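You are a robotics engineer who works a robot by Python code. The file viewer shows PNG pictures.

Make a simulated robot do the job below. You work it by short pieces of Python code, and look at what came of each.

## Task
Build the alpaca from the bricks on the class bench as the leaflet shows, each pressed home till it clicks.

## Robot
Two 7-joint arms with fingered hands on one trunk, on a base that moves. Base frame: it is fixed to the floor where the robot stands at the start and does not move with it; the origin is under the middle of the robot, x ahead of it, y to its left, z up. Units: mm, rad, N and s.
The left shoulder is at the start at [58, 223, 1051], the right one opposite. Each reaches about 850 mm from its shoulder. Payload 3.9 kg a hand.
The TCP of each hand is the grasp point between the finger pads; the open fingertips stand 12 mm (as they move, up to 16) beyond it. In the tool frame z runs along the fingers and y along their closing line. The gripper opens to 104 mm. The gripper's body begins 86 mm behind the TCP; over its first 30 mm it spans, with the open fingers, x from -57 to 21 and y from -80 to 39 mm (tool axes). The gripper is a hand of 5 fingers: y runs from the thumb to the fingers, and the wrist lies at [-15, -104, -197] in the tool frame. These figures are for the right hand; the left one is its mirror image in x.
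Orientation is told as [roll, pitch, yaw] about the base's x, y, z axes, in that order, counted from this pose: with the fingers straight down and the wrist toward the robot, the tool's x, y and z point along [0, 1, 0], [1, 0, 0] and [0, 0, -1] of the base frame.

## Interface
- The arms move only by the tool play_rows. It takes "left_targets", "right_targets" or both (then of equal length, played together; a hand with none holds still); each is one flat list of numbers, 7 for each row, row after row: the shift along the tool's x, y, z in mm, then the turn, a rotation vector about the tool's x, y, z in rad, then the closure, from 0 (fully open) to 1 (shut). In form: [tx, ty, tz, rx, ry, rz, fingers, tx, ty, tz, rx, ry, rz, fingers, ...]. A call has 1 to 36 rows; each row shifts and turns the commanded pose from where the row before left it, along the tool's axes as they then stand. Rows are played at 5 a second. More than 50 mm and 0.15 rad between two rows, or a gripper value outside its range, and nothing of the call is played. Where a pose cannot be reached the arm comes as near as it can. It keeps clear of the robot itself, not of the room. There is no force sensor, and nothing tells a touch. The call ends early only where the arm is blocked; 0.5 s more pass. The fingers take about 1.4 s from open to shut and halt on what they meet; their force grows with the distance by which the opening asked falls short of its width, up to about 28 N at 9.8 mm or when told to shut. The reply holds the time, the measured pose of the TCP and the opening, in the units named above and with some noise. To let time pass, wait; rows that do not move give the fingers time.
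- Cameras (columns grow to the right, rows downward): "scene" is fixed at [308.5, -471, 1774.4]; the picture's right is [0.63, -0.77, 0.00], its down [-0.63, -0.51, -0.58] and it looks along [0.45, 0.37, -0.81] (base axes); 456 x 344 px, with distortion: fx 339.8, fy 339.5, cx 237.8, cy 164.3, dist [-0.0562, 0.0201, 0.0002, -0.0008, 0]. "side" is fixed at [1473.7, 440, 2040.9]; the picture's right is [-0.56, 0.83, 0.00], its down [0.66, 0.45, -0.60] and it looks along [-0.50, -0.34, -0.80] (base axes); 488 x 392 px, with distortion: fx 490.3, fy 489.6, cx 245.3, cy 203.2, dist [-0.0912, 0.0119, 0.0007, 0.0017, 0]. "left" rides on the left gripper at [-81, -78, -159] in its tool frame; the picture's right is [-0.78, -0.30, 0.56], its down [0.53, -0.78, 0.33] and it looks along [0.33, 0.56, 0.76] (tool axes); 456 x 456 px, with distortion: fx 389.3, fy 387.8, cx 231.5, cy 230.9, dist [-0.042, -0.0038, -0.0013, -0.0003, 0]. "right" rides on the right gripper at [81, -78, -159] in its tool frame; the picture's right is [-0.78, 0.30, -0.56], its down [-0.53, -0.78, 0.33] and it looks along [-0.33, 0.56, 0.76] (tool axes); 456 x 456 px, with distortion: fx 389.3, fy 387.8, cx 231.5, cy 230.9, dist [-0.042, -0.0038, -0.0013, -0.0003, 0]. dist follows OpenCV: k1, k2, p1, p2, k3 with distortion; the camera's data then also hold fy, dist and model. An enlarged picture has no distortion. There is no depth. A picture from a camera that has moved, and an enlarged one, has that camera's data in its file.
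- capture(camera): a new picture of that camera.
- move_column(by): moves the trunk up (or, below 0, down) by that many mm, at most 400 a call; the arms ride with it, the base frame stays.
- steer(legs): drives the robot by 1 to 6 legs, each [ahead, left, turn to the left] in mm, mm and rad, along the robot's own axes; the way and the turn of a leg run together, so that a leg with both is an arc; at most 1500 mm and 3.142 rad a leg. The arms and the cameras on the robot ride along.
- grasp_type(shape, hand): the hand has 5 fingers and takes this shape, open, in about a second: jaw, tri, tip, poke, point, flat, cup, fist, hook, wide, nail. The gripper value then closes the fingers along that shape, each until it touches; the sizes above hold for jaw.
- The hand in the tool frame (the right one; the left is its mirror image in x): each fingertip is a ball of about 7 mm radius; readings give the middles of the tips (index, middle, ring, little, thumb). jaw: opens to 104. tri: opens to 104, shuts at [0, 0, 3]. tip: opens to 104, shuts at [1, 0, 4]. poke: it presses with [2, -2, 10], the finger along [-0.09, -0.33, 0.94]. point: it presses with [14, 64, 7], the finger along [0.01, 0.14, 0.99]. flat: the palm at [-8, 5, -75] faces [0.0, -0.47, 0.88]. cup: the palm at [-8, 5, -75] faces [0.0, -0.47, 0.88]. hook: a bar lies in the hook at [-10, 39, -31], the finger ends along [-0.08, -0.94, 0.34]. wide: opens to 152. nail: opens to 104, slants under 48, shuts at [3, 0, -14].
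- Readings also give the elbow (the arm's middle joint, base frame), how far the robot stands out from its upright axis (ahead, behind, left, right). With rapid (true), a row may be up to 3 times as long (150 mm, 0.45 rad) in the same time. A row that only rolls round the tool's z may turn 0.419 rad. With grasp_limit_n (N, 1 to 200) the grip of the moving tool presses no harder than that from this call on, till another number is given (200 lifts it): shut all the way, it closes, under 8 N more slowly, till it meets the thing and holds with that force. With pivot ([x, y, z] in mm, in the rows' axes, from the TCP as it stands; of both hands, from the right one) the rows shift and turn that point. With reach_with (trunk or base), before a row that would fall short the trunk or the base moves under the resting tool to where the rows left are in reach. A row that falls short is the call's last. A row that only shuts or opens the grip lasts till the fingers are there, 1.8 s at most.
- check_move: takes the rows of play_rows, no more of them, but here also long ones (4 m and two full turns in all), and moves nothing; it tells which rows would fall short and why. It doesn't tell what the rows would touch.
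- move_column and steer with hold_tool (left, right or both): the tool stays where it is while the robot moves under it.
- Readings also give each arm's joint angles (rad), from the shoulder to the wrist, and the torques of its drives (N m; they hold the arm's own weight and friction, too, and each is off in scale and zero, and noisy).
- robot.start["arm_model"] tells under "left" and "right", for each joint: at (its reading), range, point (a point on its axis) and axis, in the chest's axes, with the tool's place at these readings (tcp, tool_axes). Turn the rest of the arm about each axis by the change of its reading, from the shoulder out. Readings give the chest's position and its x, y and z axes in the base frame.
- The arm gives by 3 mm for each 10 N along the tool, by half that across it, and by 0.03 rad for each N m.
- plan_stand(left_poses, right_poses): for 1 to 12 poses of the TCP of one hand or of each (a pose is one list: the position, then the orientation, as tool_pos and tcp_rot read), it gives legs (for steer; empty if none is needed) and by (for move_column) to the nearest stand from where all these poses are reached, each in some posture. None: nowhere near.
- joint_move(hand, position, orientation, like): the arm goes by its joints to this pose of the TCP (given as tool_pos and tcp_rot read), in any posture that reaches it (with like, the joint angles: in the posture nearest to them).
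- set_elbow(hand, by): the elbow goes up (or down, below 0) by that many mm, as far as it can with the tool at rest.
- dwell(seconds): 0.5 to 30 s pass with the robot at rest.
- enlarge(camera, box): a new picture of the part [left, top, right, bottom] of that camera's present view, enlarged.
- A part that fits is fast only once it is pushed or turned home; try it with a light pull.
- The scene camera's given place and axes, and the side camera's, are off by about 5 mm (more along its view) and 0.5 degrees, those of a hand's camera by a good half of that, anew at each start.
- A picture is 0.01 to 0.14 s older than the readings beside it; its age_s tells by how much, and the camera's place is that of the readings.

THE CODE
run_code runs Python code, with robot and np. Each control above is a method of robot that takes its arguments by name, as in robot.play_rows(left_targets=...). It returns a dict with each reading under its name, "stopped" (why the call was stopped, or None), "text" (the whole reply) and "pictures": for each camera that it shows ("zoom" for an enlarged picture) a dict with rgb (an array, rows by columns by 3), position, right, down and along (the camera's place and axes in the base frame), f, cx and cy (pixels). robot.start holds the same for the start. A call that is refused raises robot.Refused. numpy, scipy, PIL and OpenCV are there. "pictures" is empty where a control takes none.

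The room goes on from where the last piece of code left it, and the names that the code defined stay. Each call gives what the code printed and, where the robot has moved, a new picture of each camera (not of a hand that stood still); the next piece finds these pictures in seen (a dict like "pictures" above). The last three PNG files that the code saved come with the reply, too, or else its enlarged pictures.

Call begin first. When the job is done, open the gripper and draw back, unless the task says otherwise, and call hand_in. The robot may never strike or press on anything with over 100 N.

Request:
begin()

```text
The code runs in /workdir/runs/start0.
time_s: 0.0
left_tool_pos: [429.7, 193.4, 1082.2]
left_tcp_rot: [0.0, 0.0, -0.001]
left_opening: 103.8
left_shape: jaw
left_fingertips: [[-6.5, 58.5, 2.7], [11.0, 58.9, 4.1], [28.3, 60.5, 0.9], [43.4, 57.2, -18.8], [-0.2, -59.8, 2.5]]
left_joint angles: [0.01, 2.436, 0.682, 2.091, 1.951, -1.045, 1.025]
left_joint torques: [7.91, 4.69, 4.39, -5.14, -0.55, 0.48, 0.03]
left_elbow: [112.2, 426.4, 1302.0]
right_tool_pos: [490.5, -144.9, 1092.4]
right_tcp_rot: [0.001, 0.002, 0.001]
right_opening: 103.9
right_shape: jaw
right_fingertips: [[5.8, 58.1, 3.3], [-10.6, 58.9, 3.6], [-28.2, 59.1, 0.0], [-43.3, 57.4, -19.3], [-0.3, -58.7, 1.5]]
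right_joint angles: [2.108, 0.688, -1.23, 1.85, -1.733, 1.784, -2.033]
right_joint torques: [12.23, -1.3, 5.18, -2.21, -0.63, -0.38, 0.08]
right_elbow: [303.1, -416.4, 1152.8]
trunk travel left (down, up): [-175.0, 216.0]
robot x, y, heading: [2.7, -2.2, 0.004]
stands out: [567.0, 424.0, 503.0, 489.0]
chest position: [19.4, -0.0, 1057.7]
chest axes: [[0.9858, 0.0, -0.1678], [0.0, 1.0, -0.0002], [0.1678, 0.0002, 0.9858]]
at 0 s; pictures: scene, right, left, side
```

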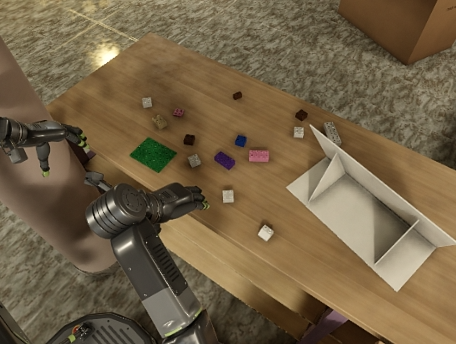

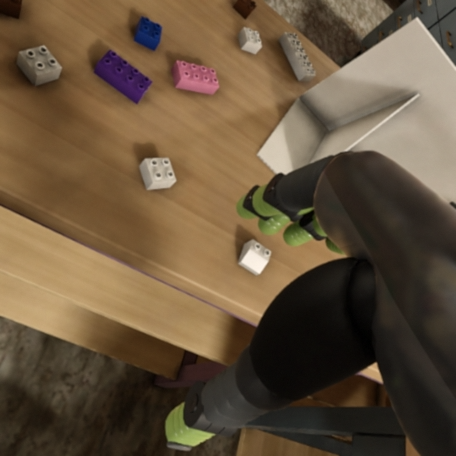

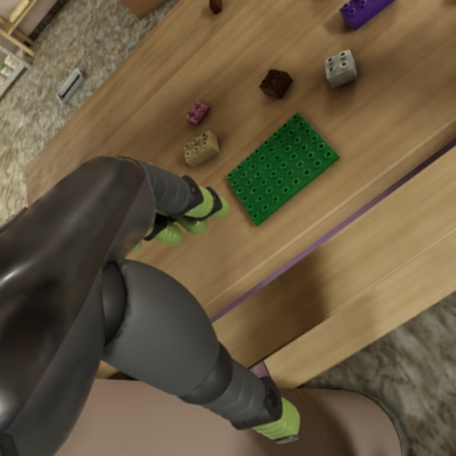

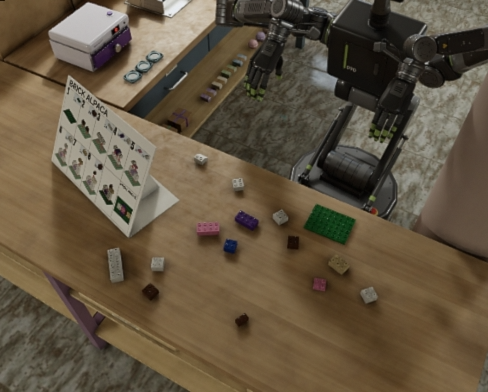

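```python
from PIL import Image
import cv2, time
print(robot.start.keys())
print(robot.start['arm_model'])
r=robot.enlarge(camera='side',box=[40,65,170,240])
z=r['pictures']['zoom']
print({k:(v if k!='rgb' else v.shape) for k,v in z.items()})
print(r['text'])
```

```text
dict_keys(['stopped', 'text', 'time_s', 'left_tool_pos', 'left_tcp_rot', 'left_opening', 'left_shape', 'left_fingertips', 'left_joint angles', 'left_joint torques', 'left_elbow', 'right_tool_pos', 'right_tcp_rot', 'right_opening', 'right_shape', 'right_fingertips', 'right_joint angles', 'right_joint torques', 'right_elbow', 'trunk travel left (down, up)', 'robot x, y, heading', 'stands out', 'chest position', 'chest axes', 'pictures', 'arm_model'])
{'left': {'at': [0.00995, 2.437, 0.68277, 2.09021, 1.95215, -1.04598, 1.02433], 'range': [[-1.15192, 2.96706], [-0.40143, 2.56563], [-2.56563, 2.56563], [0.03491, 2.51327], [-2.86234, 2.86234], [-2.00713, 2.00713], [-3.00197, 3.00197]], 'point': [[38.6, 153.4, 0.5], [38.6, 222.9, 0.5], [37.7, 286.5, 75.4], [51.2, 425.4, 258.4], [123.9, 360.4, 274.3], [262.4, 208.5, 271.0], [302.5, 208.5, 233.2]], 'axis': [[0.0, -1.0, -0.0002], [0.9999, 0.0, 0.0111], [0.0085, -0.6476, -0.7619], [0.6365, 0.5912, -0.4953], [-0.6737, 0.7389, 0.0161], [-0.5854, -0.5202, -0.6218], [-0.7279, -0.0005, 0.6857]], 'slides': [False, False, False, False, False, False, False], 'tcp': [398.7, 193.5, 94.2], 'tool_axes': [[-0.0008, 1.0, -0.0001], [0.9857, 0.0008, 0.1687], [0.1687, 0.0, -0.9857]]}, 'right': {'at': [2.10906, 0.68801, -1.22958, 1.85005, -1.73294, 1.78338, -2.03296], 'range': [[-1.15192, 2.96706], [-0.40143, 2.56563], [-2.56563, 2.56563], [0.03491, 2.51327], [-2.86234, 2.86234], [-2.00713, 2.00713], [-3.00197, 3.00197]], 'point': [[38.6, -153.7, 0.4], [38.6, -223.2, 0.4], [103.7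, -285.6, 39.4], [262.6, -416.7, 142.3], [291.3, -340.2, 197.9], [321.2, -160.3, 292.9], [361.2, -160.3, 255.2]], 'axis': [[0.0, -1.0, -0.0002], [0.5137, 0.0001, -0.858], [0.6628, -0.635, 0.3968], [-0.6664, -0.2586, 0.6994], [0.1455, 0.8748, 0.4621], [-0.6141, 0.4461, -0.651], [0.7275, 0.0002, -0.6861]], 'slides': [False, False, False, False, False, False, False], 'tcp': [457.3, -145.3, 116.1], 'tool_axes': [[0.0, 1.0, 0.0003], [0.9858, 0.0, 0.1681], [0.1681, 0.0003, -0.9858]]}}
{'position': array([1473.7,  440. , 2040.9]), 'right': array([-0.5618,  0.8273,  0.    ]), 'down': array([ 0.6614,  0.4492, -0.6006]), 'along': array([-0.4968, -0.3374, -0.7996]), 'f': 1069.6, 'cx': 556.3, 'cy': 310.0, 'age_s': 0.115, 'rgb': (392, 488, 3)}
2.18 times; it has an f, cx and cy of its own
at 0 s; pictures: 002_zoom.png
```

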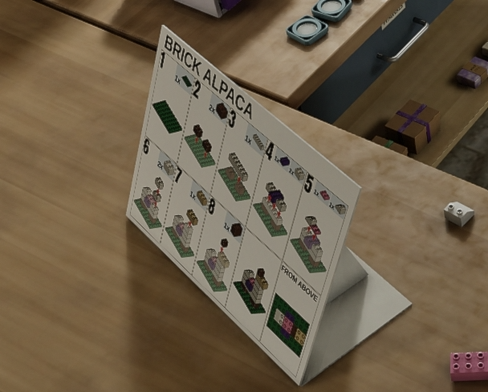

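```python
def proj(c,P):
    P=np.asarray(P,float); d=P-np.asarray(c['position'])
    x=d@np.asarray(c['right']); y=d@np.asarray(c['down']); zz=d@np.asarray(c['along'])
    x=x/zz;y=y/zz
    if c.get('dist') is not None:
        k1,k2,p1,p2,k3=c['dist']; r2=x*x+y*y
        s=1+k1*r2+k2*r2*r2+k3*r2**3
        x,y=x*s+2*p1*x*y+p2*(r2+2*x*x), y*s+p1*(r2+2*y*y)+2*p2*x*y
    return np.stack([c['cx']+c['f']*x,c['cy']+c.get('fy',c['f'])*y],-1)
def ray(c,uv):
    u,v=uv
    x=(u-c['cx'])/c['f']; y=(v-c['cy'])/c.get('fy',c['f'])
    if c.get('dist') is not None:
        p=cv2.undistortPoints(np.array([[[x,y]]],float),np.eye(3),np.array(c['dist'],float))[0,0]; x,y=p
    d=np.asarray(c['along'])+x*np.asarray(c['right'])+y*np.asarray(c['down'])
    return np.asarray(c['position'],float), d/np.linalg.norm(d)
def onz(c,uv,z):
    o,d=ray(c,uv); return o+d*(z-o[2])/d[2]
def tri(obs):
    A=np.zeros((3,3));b=np.zeros(3);R=[ray(c,uv) for c,uv in obs]
    for o,d in R:
        M=np.eye(3)-np.outer(d,d);A+=M;b+=M@o
    P=np.linalg.solve(A,b)
    return P,[round(float(np.linalg.norm(np.cross(P-o,d))),1) for o,d in R]
S=robot.start['pictures']
print({k:(v if k!='rgb' else v.shape) for k,v in S['side'].items()})
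for nm,a,b in [('plate',(153,154),(330,223)),('pink',(259,155),(208,228)),('white',(265,231),(200,158)),('brown',(237,95),(241,319)),('lt',(310,125),(152,150)),('lt2',(455,246),(70,77)),('lf',(287,188),(178,200))]:
    print(nm,tri([(S['scene'],a),(S['side'],b)]))
zs=[]
for box in [[45,70,126,135],[90,105,171,170],[45,120,126,185],[85,160,166,225]]:
    r=robot.enlarge(camera='side',box=box); zs.append(r['pictures']['zoom'])
im=np.vstack([np.hstack([zs[0]['rgb'],zs[1]['rgb']]),np.hstack([zs[2]['rgb'],zs[3]['rgb']])])
Image.fromarray(im).resize((im.shape[1]*3//2,im.shape[0]*3//2),Image.LANCZOS).save('a.png')
```

```text
{'position': array([1473.7,  440. , 2040.9]), 'right': array([-0.5618,  0.8273,  0.    ]), 'down': array([ 0.6614,  0.4492, -0.6006]), 'along': array([-0.4968, -0.3374, -0.7996]), 'f': 490.3, 'cx': 245.3, 'cy': 203.2, 'fy': 489.6, 'dist': array([-0.0912,  0.0119,  0.0007,  0.0017,  0.    ]), 'model': 'radial', 'age_s': 0.115, 'rgb': (392, 488, 3)}
plate (array([664.17448738, 188.7093609 , 864.92424774]), [0.1, 0.1])
pink (array([881.89696306, -92.81485903, 871.53422377]), [1.0, 1.0])
white (array([ 676.94861465, -274.17967594,  871.22872666]), [2.4, 2.4])
brown (array([1058.73587438,  145.09797356,  872.7522227 ]), [0.2, 0.2])
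lt (array([ 891.31601701, -242.38785961, 1117.12244393]), [3.4, 3.4])
lt2 (array([ 799.69654141, -655.75708239, 1112.36162004]), [0.4, 0.4])
lf (array([ 843.21297052, -235.54785286,  857.36153276]), [0.1, 0.1])
at 0 s; pictures: a.png
```

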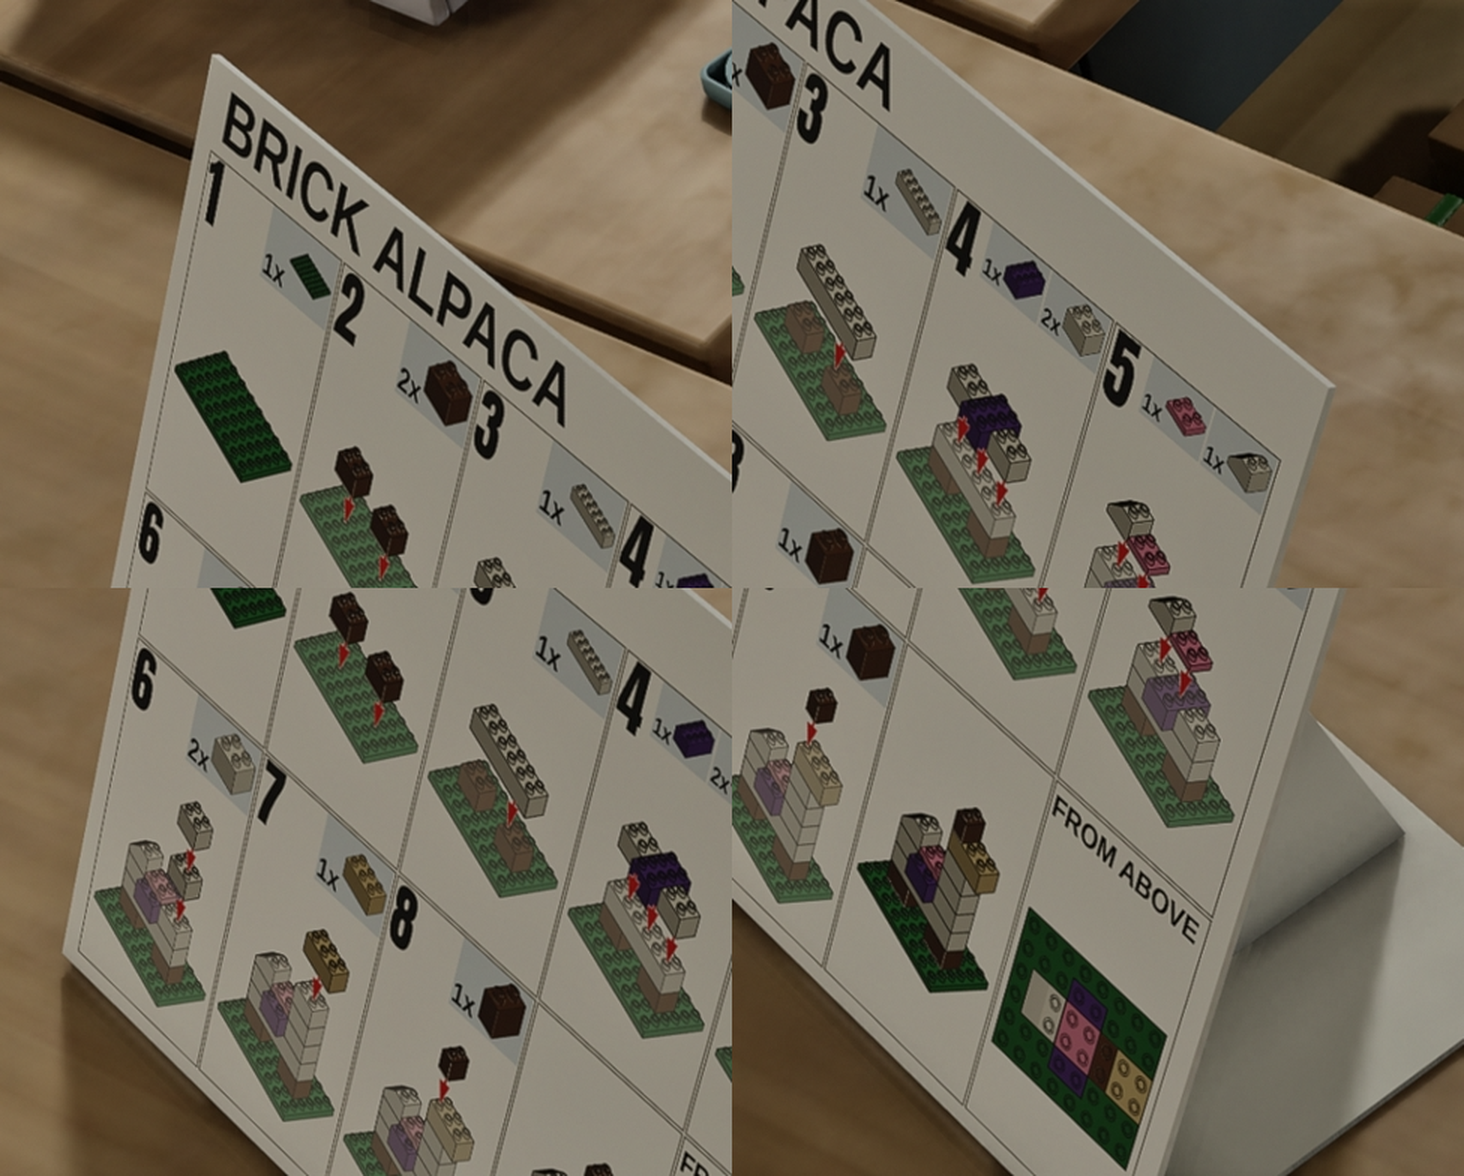

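```python
def nrm(c,uv): return [(uv[0]-c['cx'])/c['f'],(uv[1]-c['cy'])/c['f']]
TL=nrm(zs[0],(212/1.5,56/1.5)); TR=nrm(zs[1],(1330/1.5-488,389/1.5)); BL=nrm(zs[2],(63/1.5,952/1.5-392))
r=robot.enlarge(camera='side',box=[85,180,166,245]); zs.append(r['pictures']['zoom'])
Z0=robot.enlarge(camera='side',box=[40,65,170,240])['pictures']['zoom']
BR=nrm(Z0,(299,384))
W,H=2100,1450
Hm=cv2.getPerspectiveTransform(np.float32([[0,0],[W,0],[W,H],[0,H]]),np.float32([TL,TR,BR,BL]))
acc=np.zeros((H,W,3));wt=np.zeros((H,W,1))
for rep in range(2):
  for box in [[45,70,126,135],[90,105,171,170],[45,120,126,185],[85,160,166,225],[85,180,166,245],[60,140,141,205]]:
    c=robot.enlarge(camera='side',box=box)['pictures']['zoom']
    K=np.array([[c['f'],0,c['cx']],[0,c['f'],c['cy']],[0,0,1]])
    M=K@Hm
    w=cv2.warpPerspective(c['rgb'].astype(np.float32),M,(W,H),flags=cv2.INTER_CUBIC|cv2.WARP_INVERSE_MAP)
    m=np.zeros(c['rgb'].shape[:2],np.float32);m[3:-3,3:-3]=1
    m=cv2.warpPerspective(m,M,(W,H),flags=cv2.INTER_NEAREST|cv2.WARP_INVERSE_MAP)[...,None]
    acc+=w*m;wt+=m
leaf=np.clip((acc/np.maximum(wt,1)/255*1.35),0,1)**0.8*255
leaf=leaf.astype(np.uint8)
Image.fromarray(leaf[:800]).save('a.png');Image.fromarray(leaf[750:]).save('b.png')
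```

```text
at 0 s; pictures: none, as the robot has not moved
```

View /workdir/runs/start0/a.png

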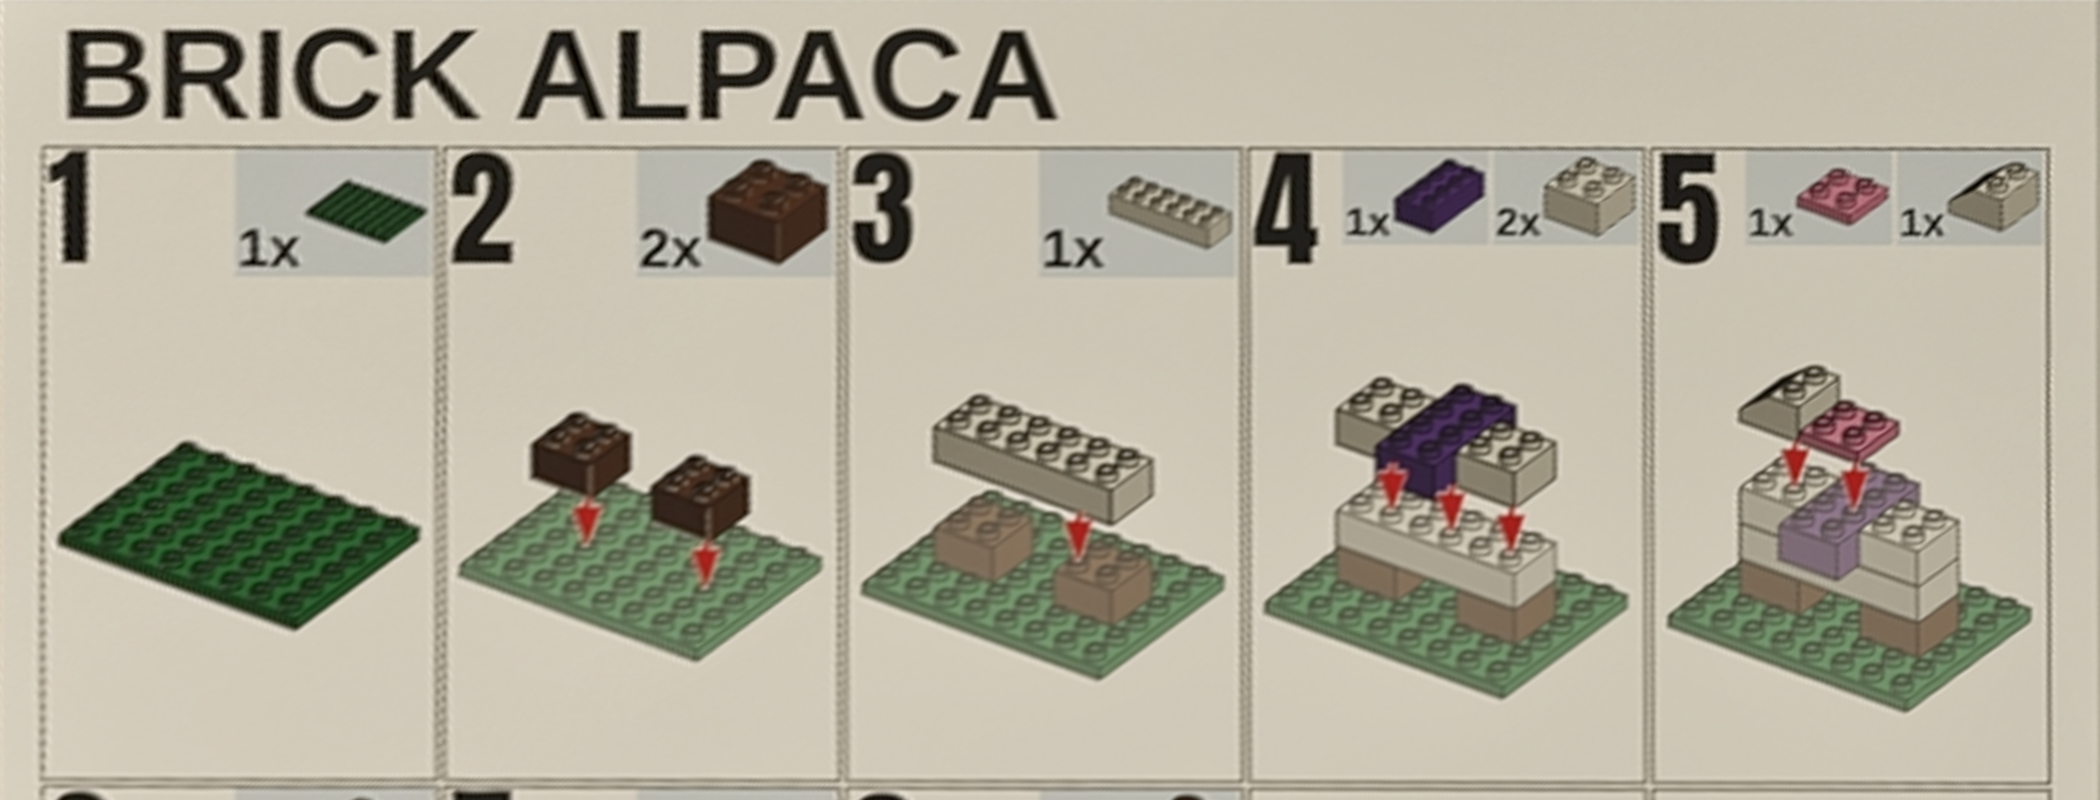

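View /workdir/runs/start0/b.png

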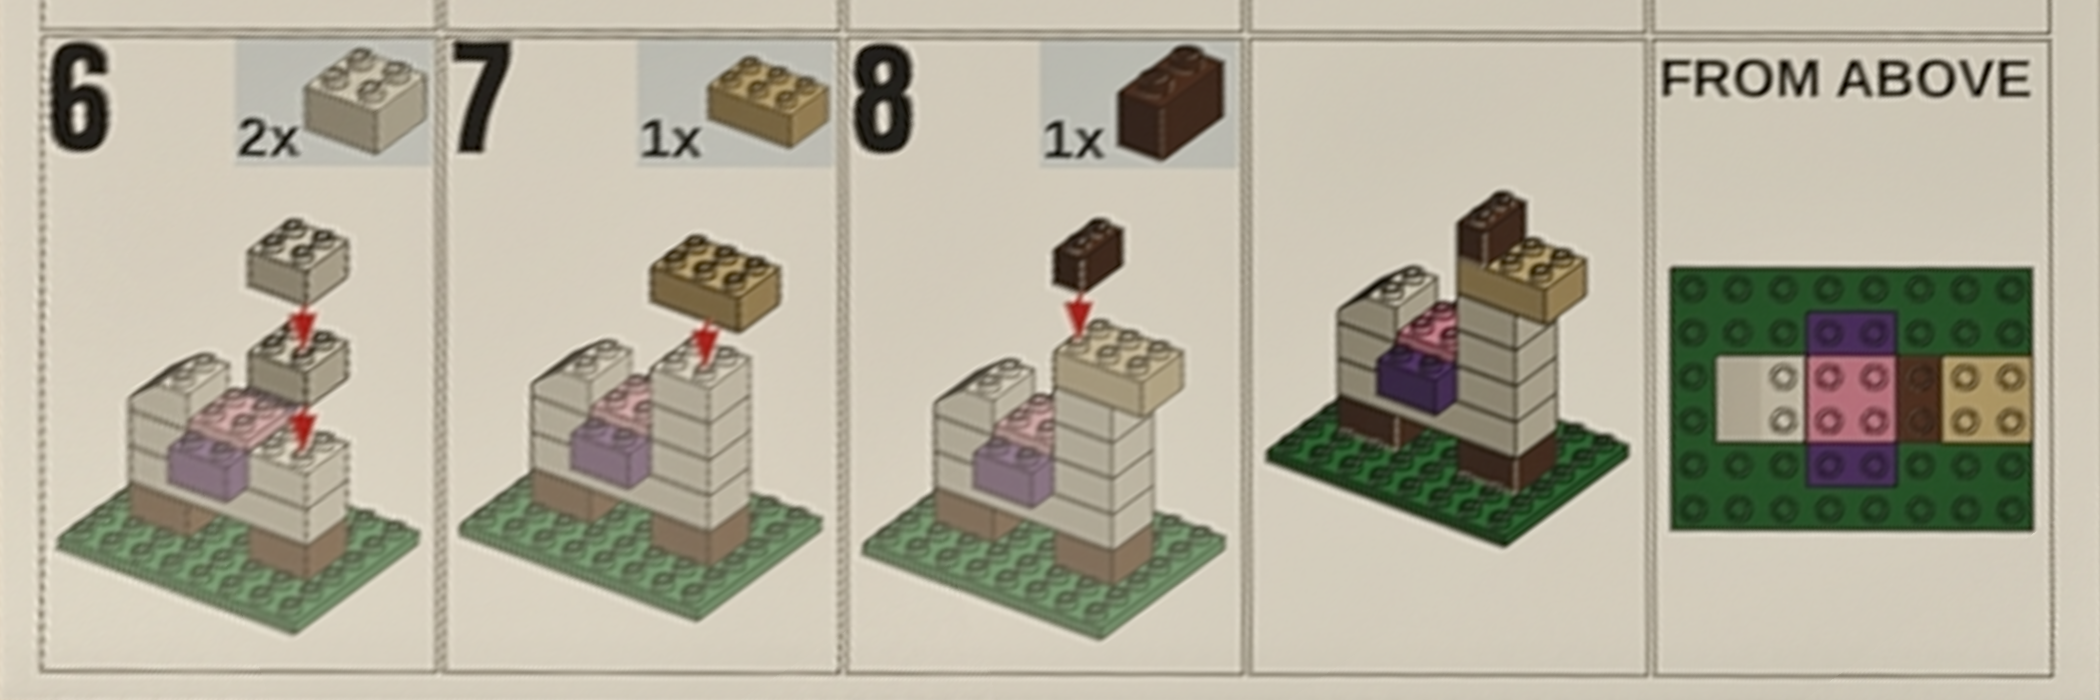

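```python
def zoom(cam,box):
    return robot.enlarge(camera=cam,box=[int(round(b)) for b in box])['pictures']['zoom']
def save(im,name='a.png',s=1,g=1.0):
    if g!=1.0: im=(np.clip(im/255.,0,1)**g*255).astype(np.uint8)
    I=Image.fromarray(np.ascontiguousarray(im))
    if s!=1: I=I.resize((int(I.width*s),int(I.height*s)),Image.LANCZOS)
    I.save(name)
B=[[180,140,261,205],[190,200,271,265],[265,195,365,260],[300,245,385,310],[90,240,175,305],[200,290,281,355]]
zb=[zoom('side',b) for b in B]
im=np.vstack([np.hstack([z['rgb'] for z in zb[:3]]),np.hstack([z['rgb'] for z in zb[3:]])])
save(im,'c.png',1.25,0.8)
```

```text
at 0 s; pictures: c.png
```

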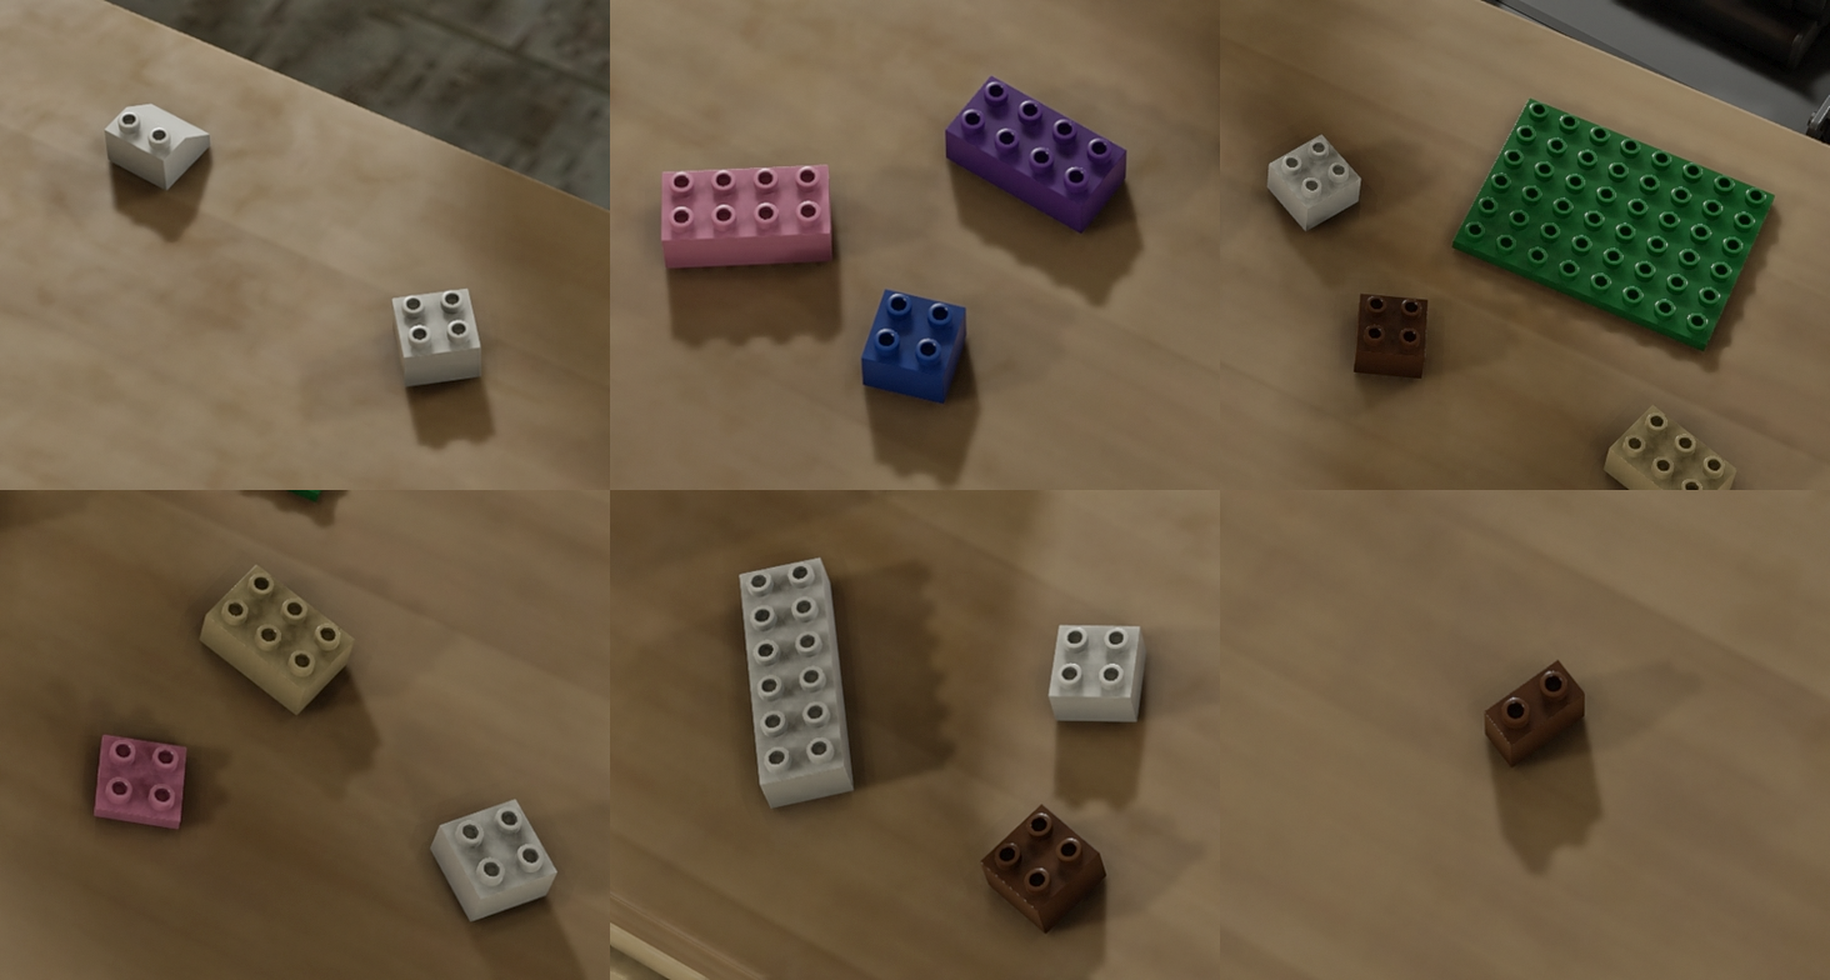

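```python
B2=[[120,122,196,179],[128,85,204,142],[178,122,254,179],[210,185,286,242],[280,100,356,157],[200,70,276,127]]
zc=[zoom('scene',b) for b in B2]
im=np.vstack([np.hstack([z['rgb'] for z in zc[:3]]),np.hstack([z['rgb'] for z in zc[3:]])])
save(im,'c.png',1.25,0.8)
print(zc[0]['rgb'].shape,zc[0]['f'])
```

```text
(347, 456, 3) 2017.8
at 0 s; pictures: c.png
```

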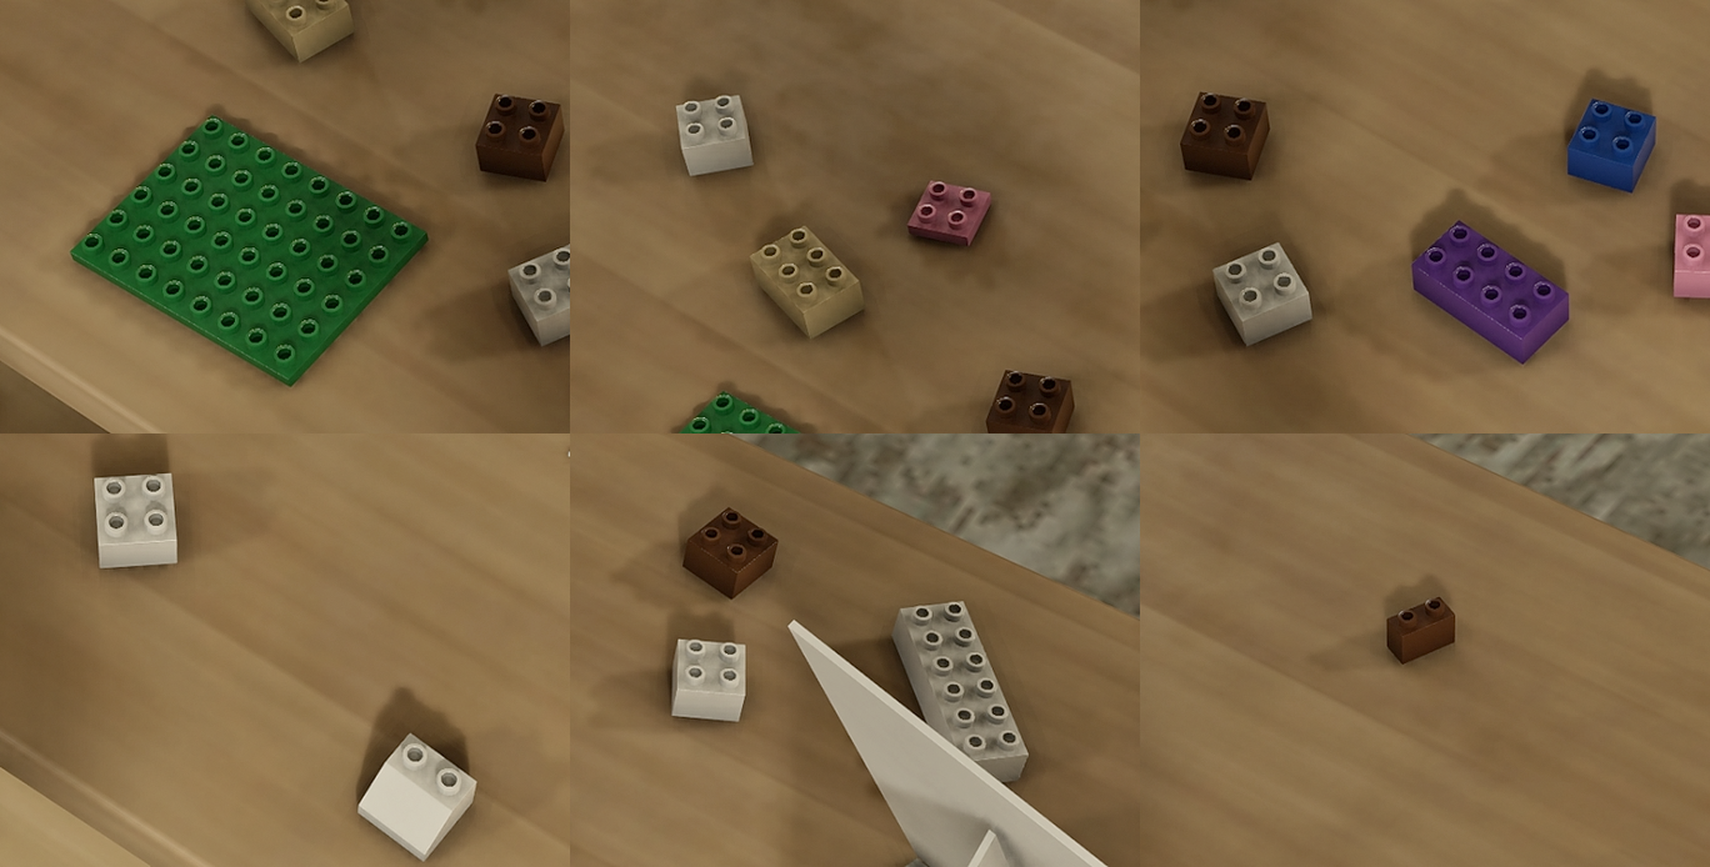

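```python
def mos(zl,p,s=1.25,nc=3):
    h,w=zl[0]['rgb'].shape[:2]
    x,y=(p[0]+.5)/s-.5,(p[1]+.5)/s-.5
    i,j=int(x//w),int(y//h)
    return zl[j*nc+i],(x-i*w,y-j*h)
sideP=dict(slope=[(128,120),(158,135)],wA=[(413,304),(452,299),(458,329),(419,334)],purple=[(995,91),(1099,148),(1076,176),(972,119)],
wB=[(1318,147),(1339,171),(1311,186),(1291,163)],bA=[(1376,303),(1411,307),(1409,337),(1374,333)],plate=[(1537,110),(1756,196),(1697,321),(1475,230)],
tan=[(261,583),(328,635),(302,661),(235,609)],pink=[(123,750),(165,757),(161,795),(119,789)],wC=[(470,832),(509,819),(530,856),(491,870)],
long=[(758,582),(800,573),(819,748),(776,758)],wD=[(1075,638),(1116,638),(1111,674),(1070,674)],bB=[(1039,824),(1068,849),(1037,879),(1007,854)],ear=[(1515,710),(1553,683)])
sceneP=dict(plate=[(212,126),(401,231),(284,353),(93,241)],wC=[(691,107),(724,102),(726,124),(694,129)],tan=[(799,236),(834,274),(806,290),(770,251)],
pink=[(938,189),(969,194),(957,217),(925,211)],bA=[(1210,101),(1244,105),(1233,132),(1199,128)],wB=[(1235,270),(1268,256),(1283,282),(1250,296)],
purple=[(1459,233),(1543,290),(1519,313),(1435,256)],wA=[(113,488),(153,486),(156,520),(116,523)],slope=[(414,755),(448,779)],bB=[(731,517),(757,534),(737,551),(711,534)],
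wD=[(695,647),(729,650),(729,676),(695,673)],long=[(922,613),(954,609),(1009,737),(975,742)],ear=[(1407,616),(1434,605)])
np.set_printoptions(precision=2,suppress=True,linewidth=150)
MAP={};PAIRS={}
for k in sideP:
    a=[mos(zb,p) for p in sideP[k]]; b=[mos(zc,p) for p in sceneP[k]]
    ma=(a[0][0],np.mean([x[1] for x in a],0)); mb=(b[0][0],np.mean([x[1] for x in b],0))
    P,e=tri([ma,mb])
    pa=np.array([onz(*x,P[2]) for x in a]); pb=np.array([onz(*x,P[2]) for x in b])
    idx=[int(np.argmin(np.linalg.norm((pb-pb.mean(0))-(p-pa.mean(0)),axis=1))) for p in pa]
    PAIRS[k]=[(a[i],b[j]) for i,j in enumerate(idx)]
    Q=np.array([tri(list(x))[0] for x in PAIRS[k]])
    ed=np.roll(Q,-1,0)-Q
    MAP[k]=Q
    print(k,Q.mean(0),e,np.linalg.norm(ed,axis=1),np.degrees(np.arctan2(ed[:,1],ed[:,0])))
```

```text
slope [ 681.68 -276.58  879.58] [0.5, 0.5] [15.87 15.87] [ 90.95 -89.05]
wA [ 698.04 -114.31  880.42] [0.1, 0.1] [16.22 16.33 16.21 16.06] [ 133.95   43.94  -46.99 -136.02]
purple [795.03 -17.16 881.23] [0.3, 0.3] [48.43 16.07 48.42 16.02] [  89.94    0.1   -90.11 -179.87]
wB [730.38  59.21 881.27] [0.0, 0.0] [16.62 16.09 16.17 15.99] [  68.02  -22.73 -112.36  158.83]
bA [784.95 134.77 882.2 ] [0.2, 0.2] [16.22 16.52 16.21 16.52] [ 118.27   27.01  -61.71 -152.96]
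plate [664.9  188.86 869.52] [0.0, 0.0] [112.8   80.11 112.37  80.09] [  96.53    6.68  -83.49 -173.02]
tan [775.73 275.41 883.05] [0.2, 0.2] [32.57 16.01 32.22 15.96] [  78.85  -11.31 -101.23  169.94]
pink [855.72 260.37 870.2 ] [0.4, 0.4] [16.34 16.13 16.01 16.53] [ 114.45   22.78  -64.07 -156.01]
wC [814.75 385.4  883.85] [0.3, 0.3] [15.9  15.97 16.21 16.21] [ 143.03   53.54  -36.11 -127.55]
long [1122.45 -233.98  879.2 ] [1.6, 1.6] [16.39 80.54 16.19 80.52] [ 139.17   48.24  -40.88 -131.62]
wD [1053.6 -137.9  879.8] [1.2, 1.2] [16.   16.16 16.   16.15] [ 123.49   33.5   -56.57 -146.52]
bB [1129.65 -100.48  880.24] [1.5, 1.5] [16.09 15.94 16.22 16.11] [ 83.86  -4.91 -95.5  174.64]
ear [1059.1   145.48  882.24] [1.4, 1.4] [16.1 16.1] [160.85 -19.15]
at 0 s; pictures: none, as the robot has not moved
```

```python
a=zoom('scene',[0,100,300,344]); b=zoom('side',[244,0,488,260])
save(a['rgb'],'a.png',2,0.7); save(b['rgb'],'b.png',2,0.7)
for p in [(45,108),(150,33),(456,205),(200,232),(310,310),(88,160)]: print(p,onz(S['scene'],p,858))
for p in [(0,60),(200,151),(488,270),(0,243),(250,390)]: print(p,onz(S['side'],p,858))
for p in [(0,205),(260,320)]: print(p,onz(S['right'],p,858))
print(robot.plan_stand(right_poses=[[1122,-234,880,0,0,0],[1130,-100,880,0,0,0],[665,188,900,0,0,0]]))
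```

```text
(45, 108) [554.37 683.4  858.  ]
(150, 33) [1139.85  734.7   858.  ]
(456, 205) [1125.35 -682.54  858.  ]
(200, 232) [ 558.73 -124.87  858.  ]
(310, 310) [ 577.33 -490.42  858.  ]
(88, 160) [509.8  346.32 858.  ]
(0, 60) [  696.28 -1287.81   858.  ]
(200, 151) [ 644.61 -303.2   858.  ]
(488, 270) [551.27 632.38 858.  ]
(0, 243) [1260.57 -569.62  858.  ]
(250, 390) [1190.99  261.1   858.  ]
(0, 205) [569.85  -2.21 858.  ]
(260, 320) [ 609.36 -318.93  858.  ]
{'stopped': None, 'text': 'legs: [[300.0, -75.0, 0.0], [0.0, 0.0, 1.047]]\nby: 0.0', 'legs': [[300.0, -75.0, 0.0], [0.0, 0.0, 1.047]], 'by': 0.0, 'pictures': {}}
at 0 s; pictures: scene, side, a.png, b.png
```

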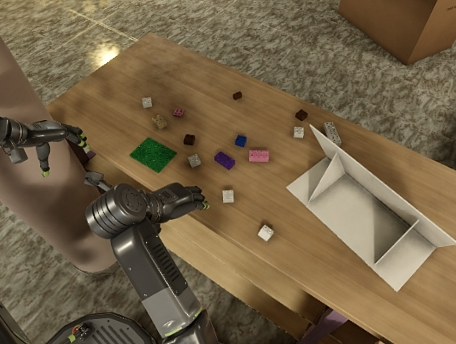

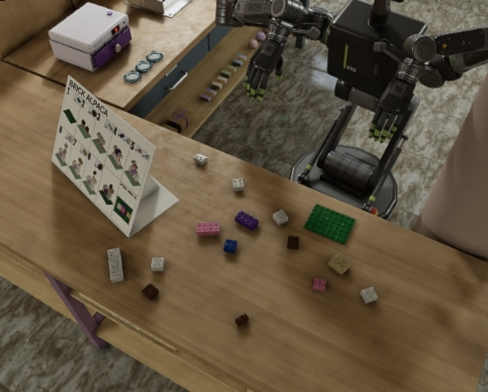

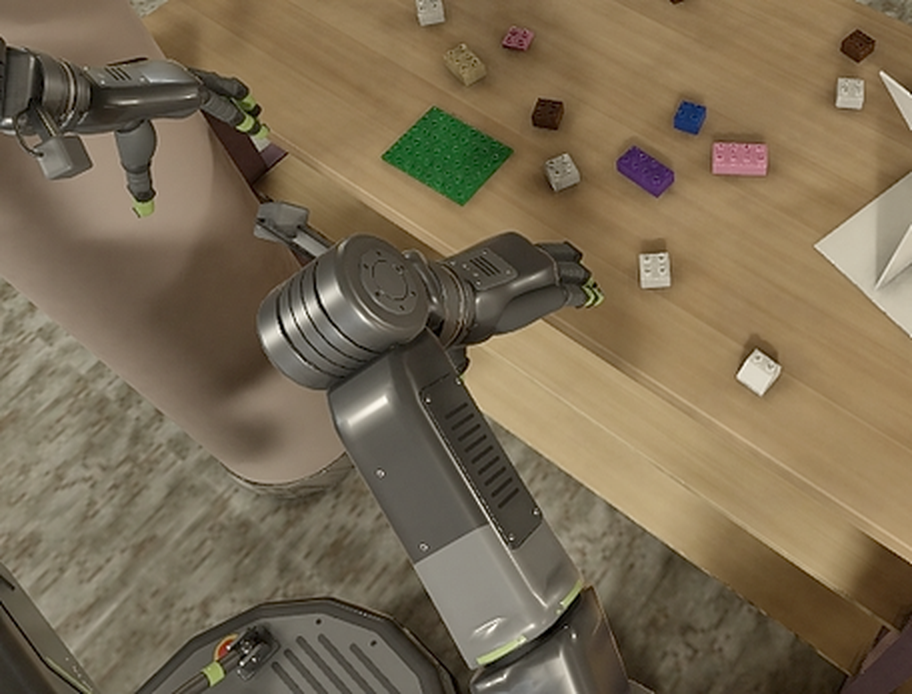

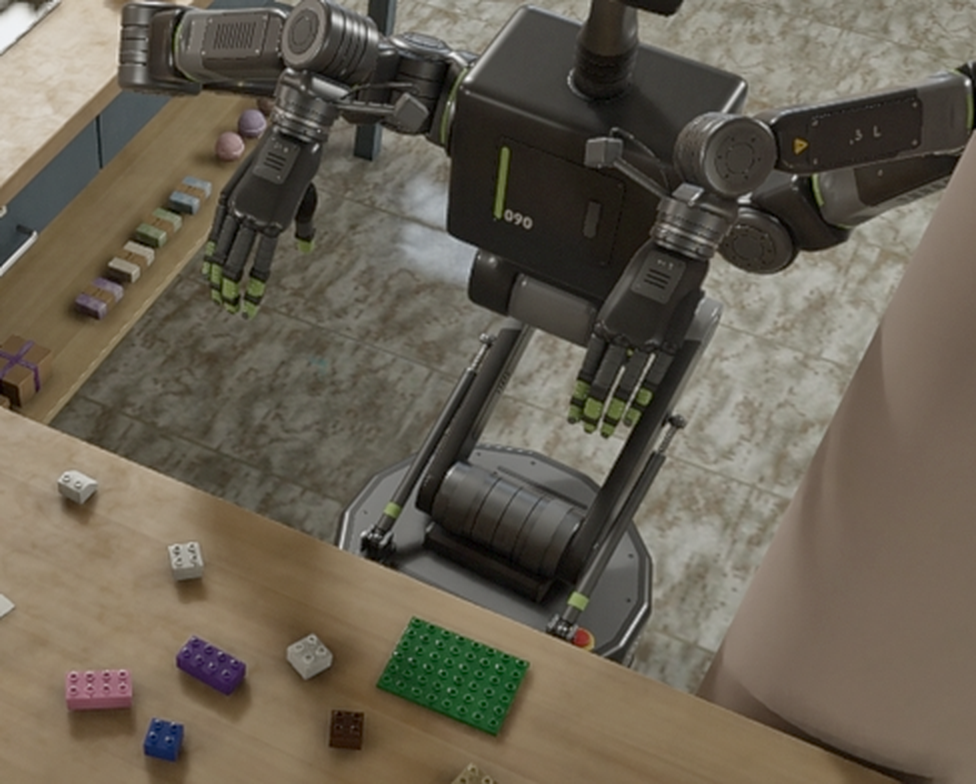

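```python
def ortho(c,z,xr,yr,res=2,grid=100):
    xs=np.arange(xr[1],xr[0],-res); ys=np.arange(yr[1],yr[0],-res)
    X,Y=np.meshgrid(xs,ys,indexing='ij')
    P=np.stack([X,Y,np.full_like(X,z)],-1).astype(float)
    uv=proj(c,P).astype(np.float32)
    im=cv2.remap(c['rgb'],uv[...,0],uv[...,1],cv2.INTER_CUBIC)
    if grid:
        for x in range(int(np.ceil(xr[0]/grid)*grid),int(xr[1]),grid):
            r_=int((xr[1]-x)/res); cv2.line(im,(0,r_),(im.shape[1],r_),(0,200,255),1); cv2.putText(im,str(x),(2,r_-2),0,0.4,(255,255,0),1)
        for y in range(int(np.ceil(yr[0]/grid)*grid),int(yr[1]),grid):
            c_=int((yr[1]-y)/res); cv2.line(im,(c_,0),(c_,im.shape[0]),(0,200,255),1); cv2.putText(im,str(y),(c_+2,12),0,0.4,(255,255,0),1)
    return im
save(np.hstack([ortho(S['scene'],858,(0,1400),(-900,900),2,200),ortho(S['side'],858,(0,1400),(-900,900),2,200)]),'a.png',1,0.8)
save(np.hstack([ortho(S['scene'],0,(-400,1100),(-900,900),2,200),ortho(S['side'],0,(-400,1100),(-900,900),2,200)]),'b.png',1,0.7)
```

```text
at 0 s; pictures: a.png, b.png
```

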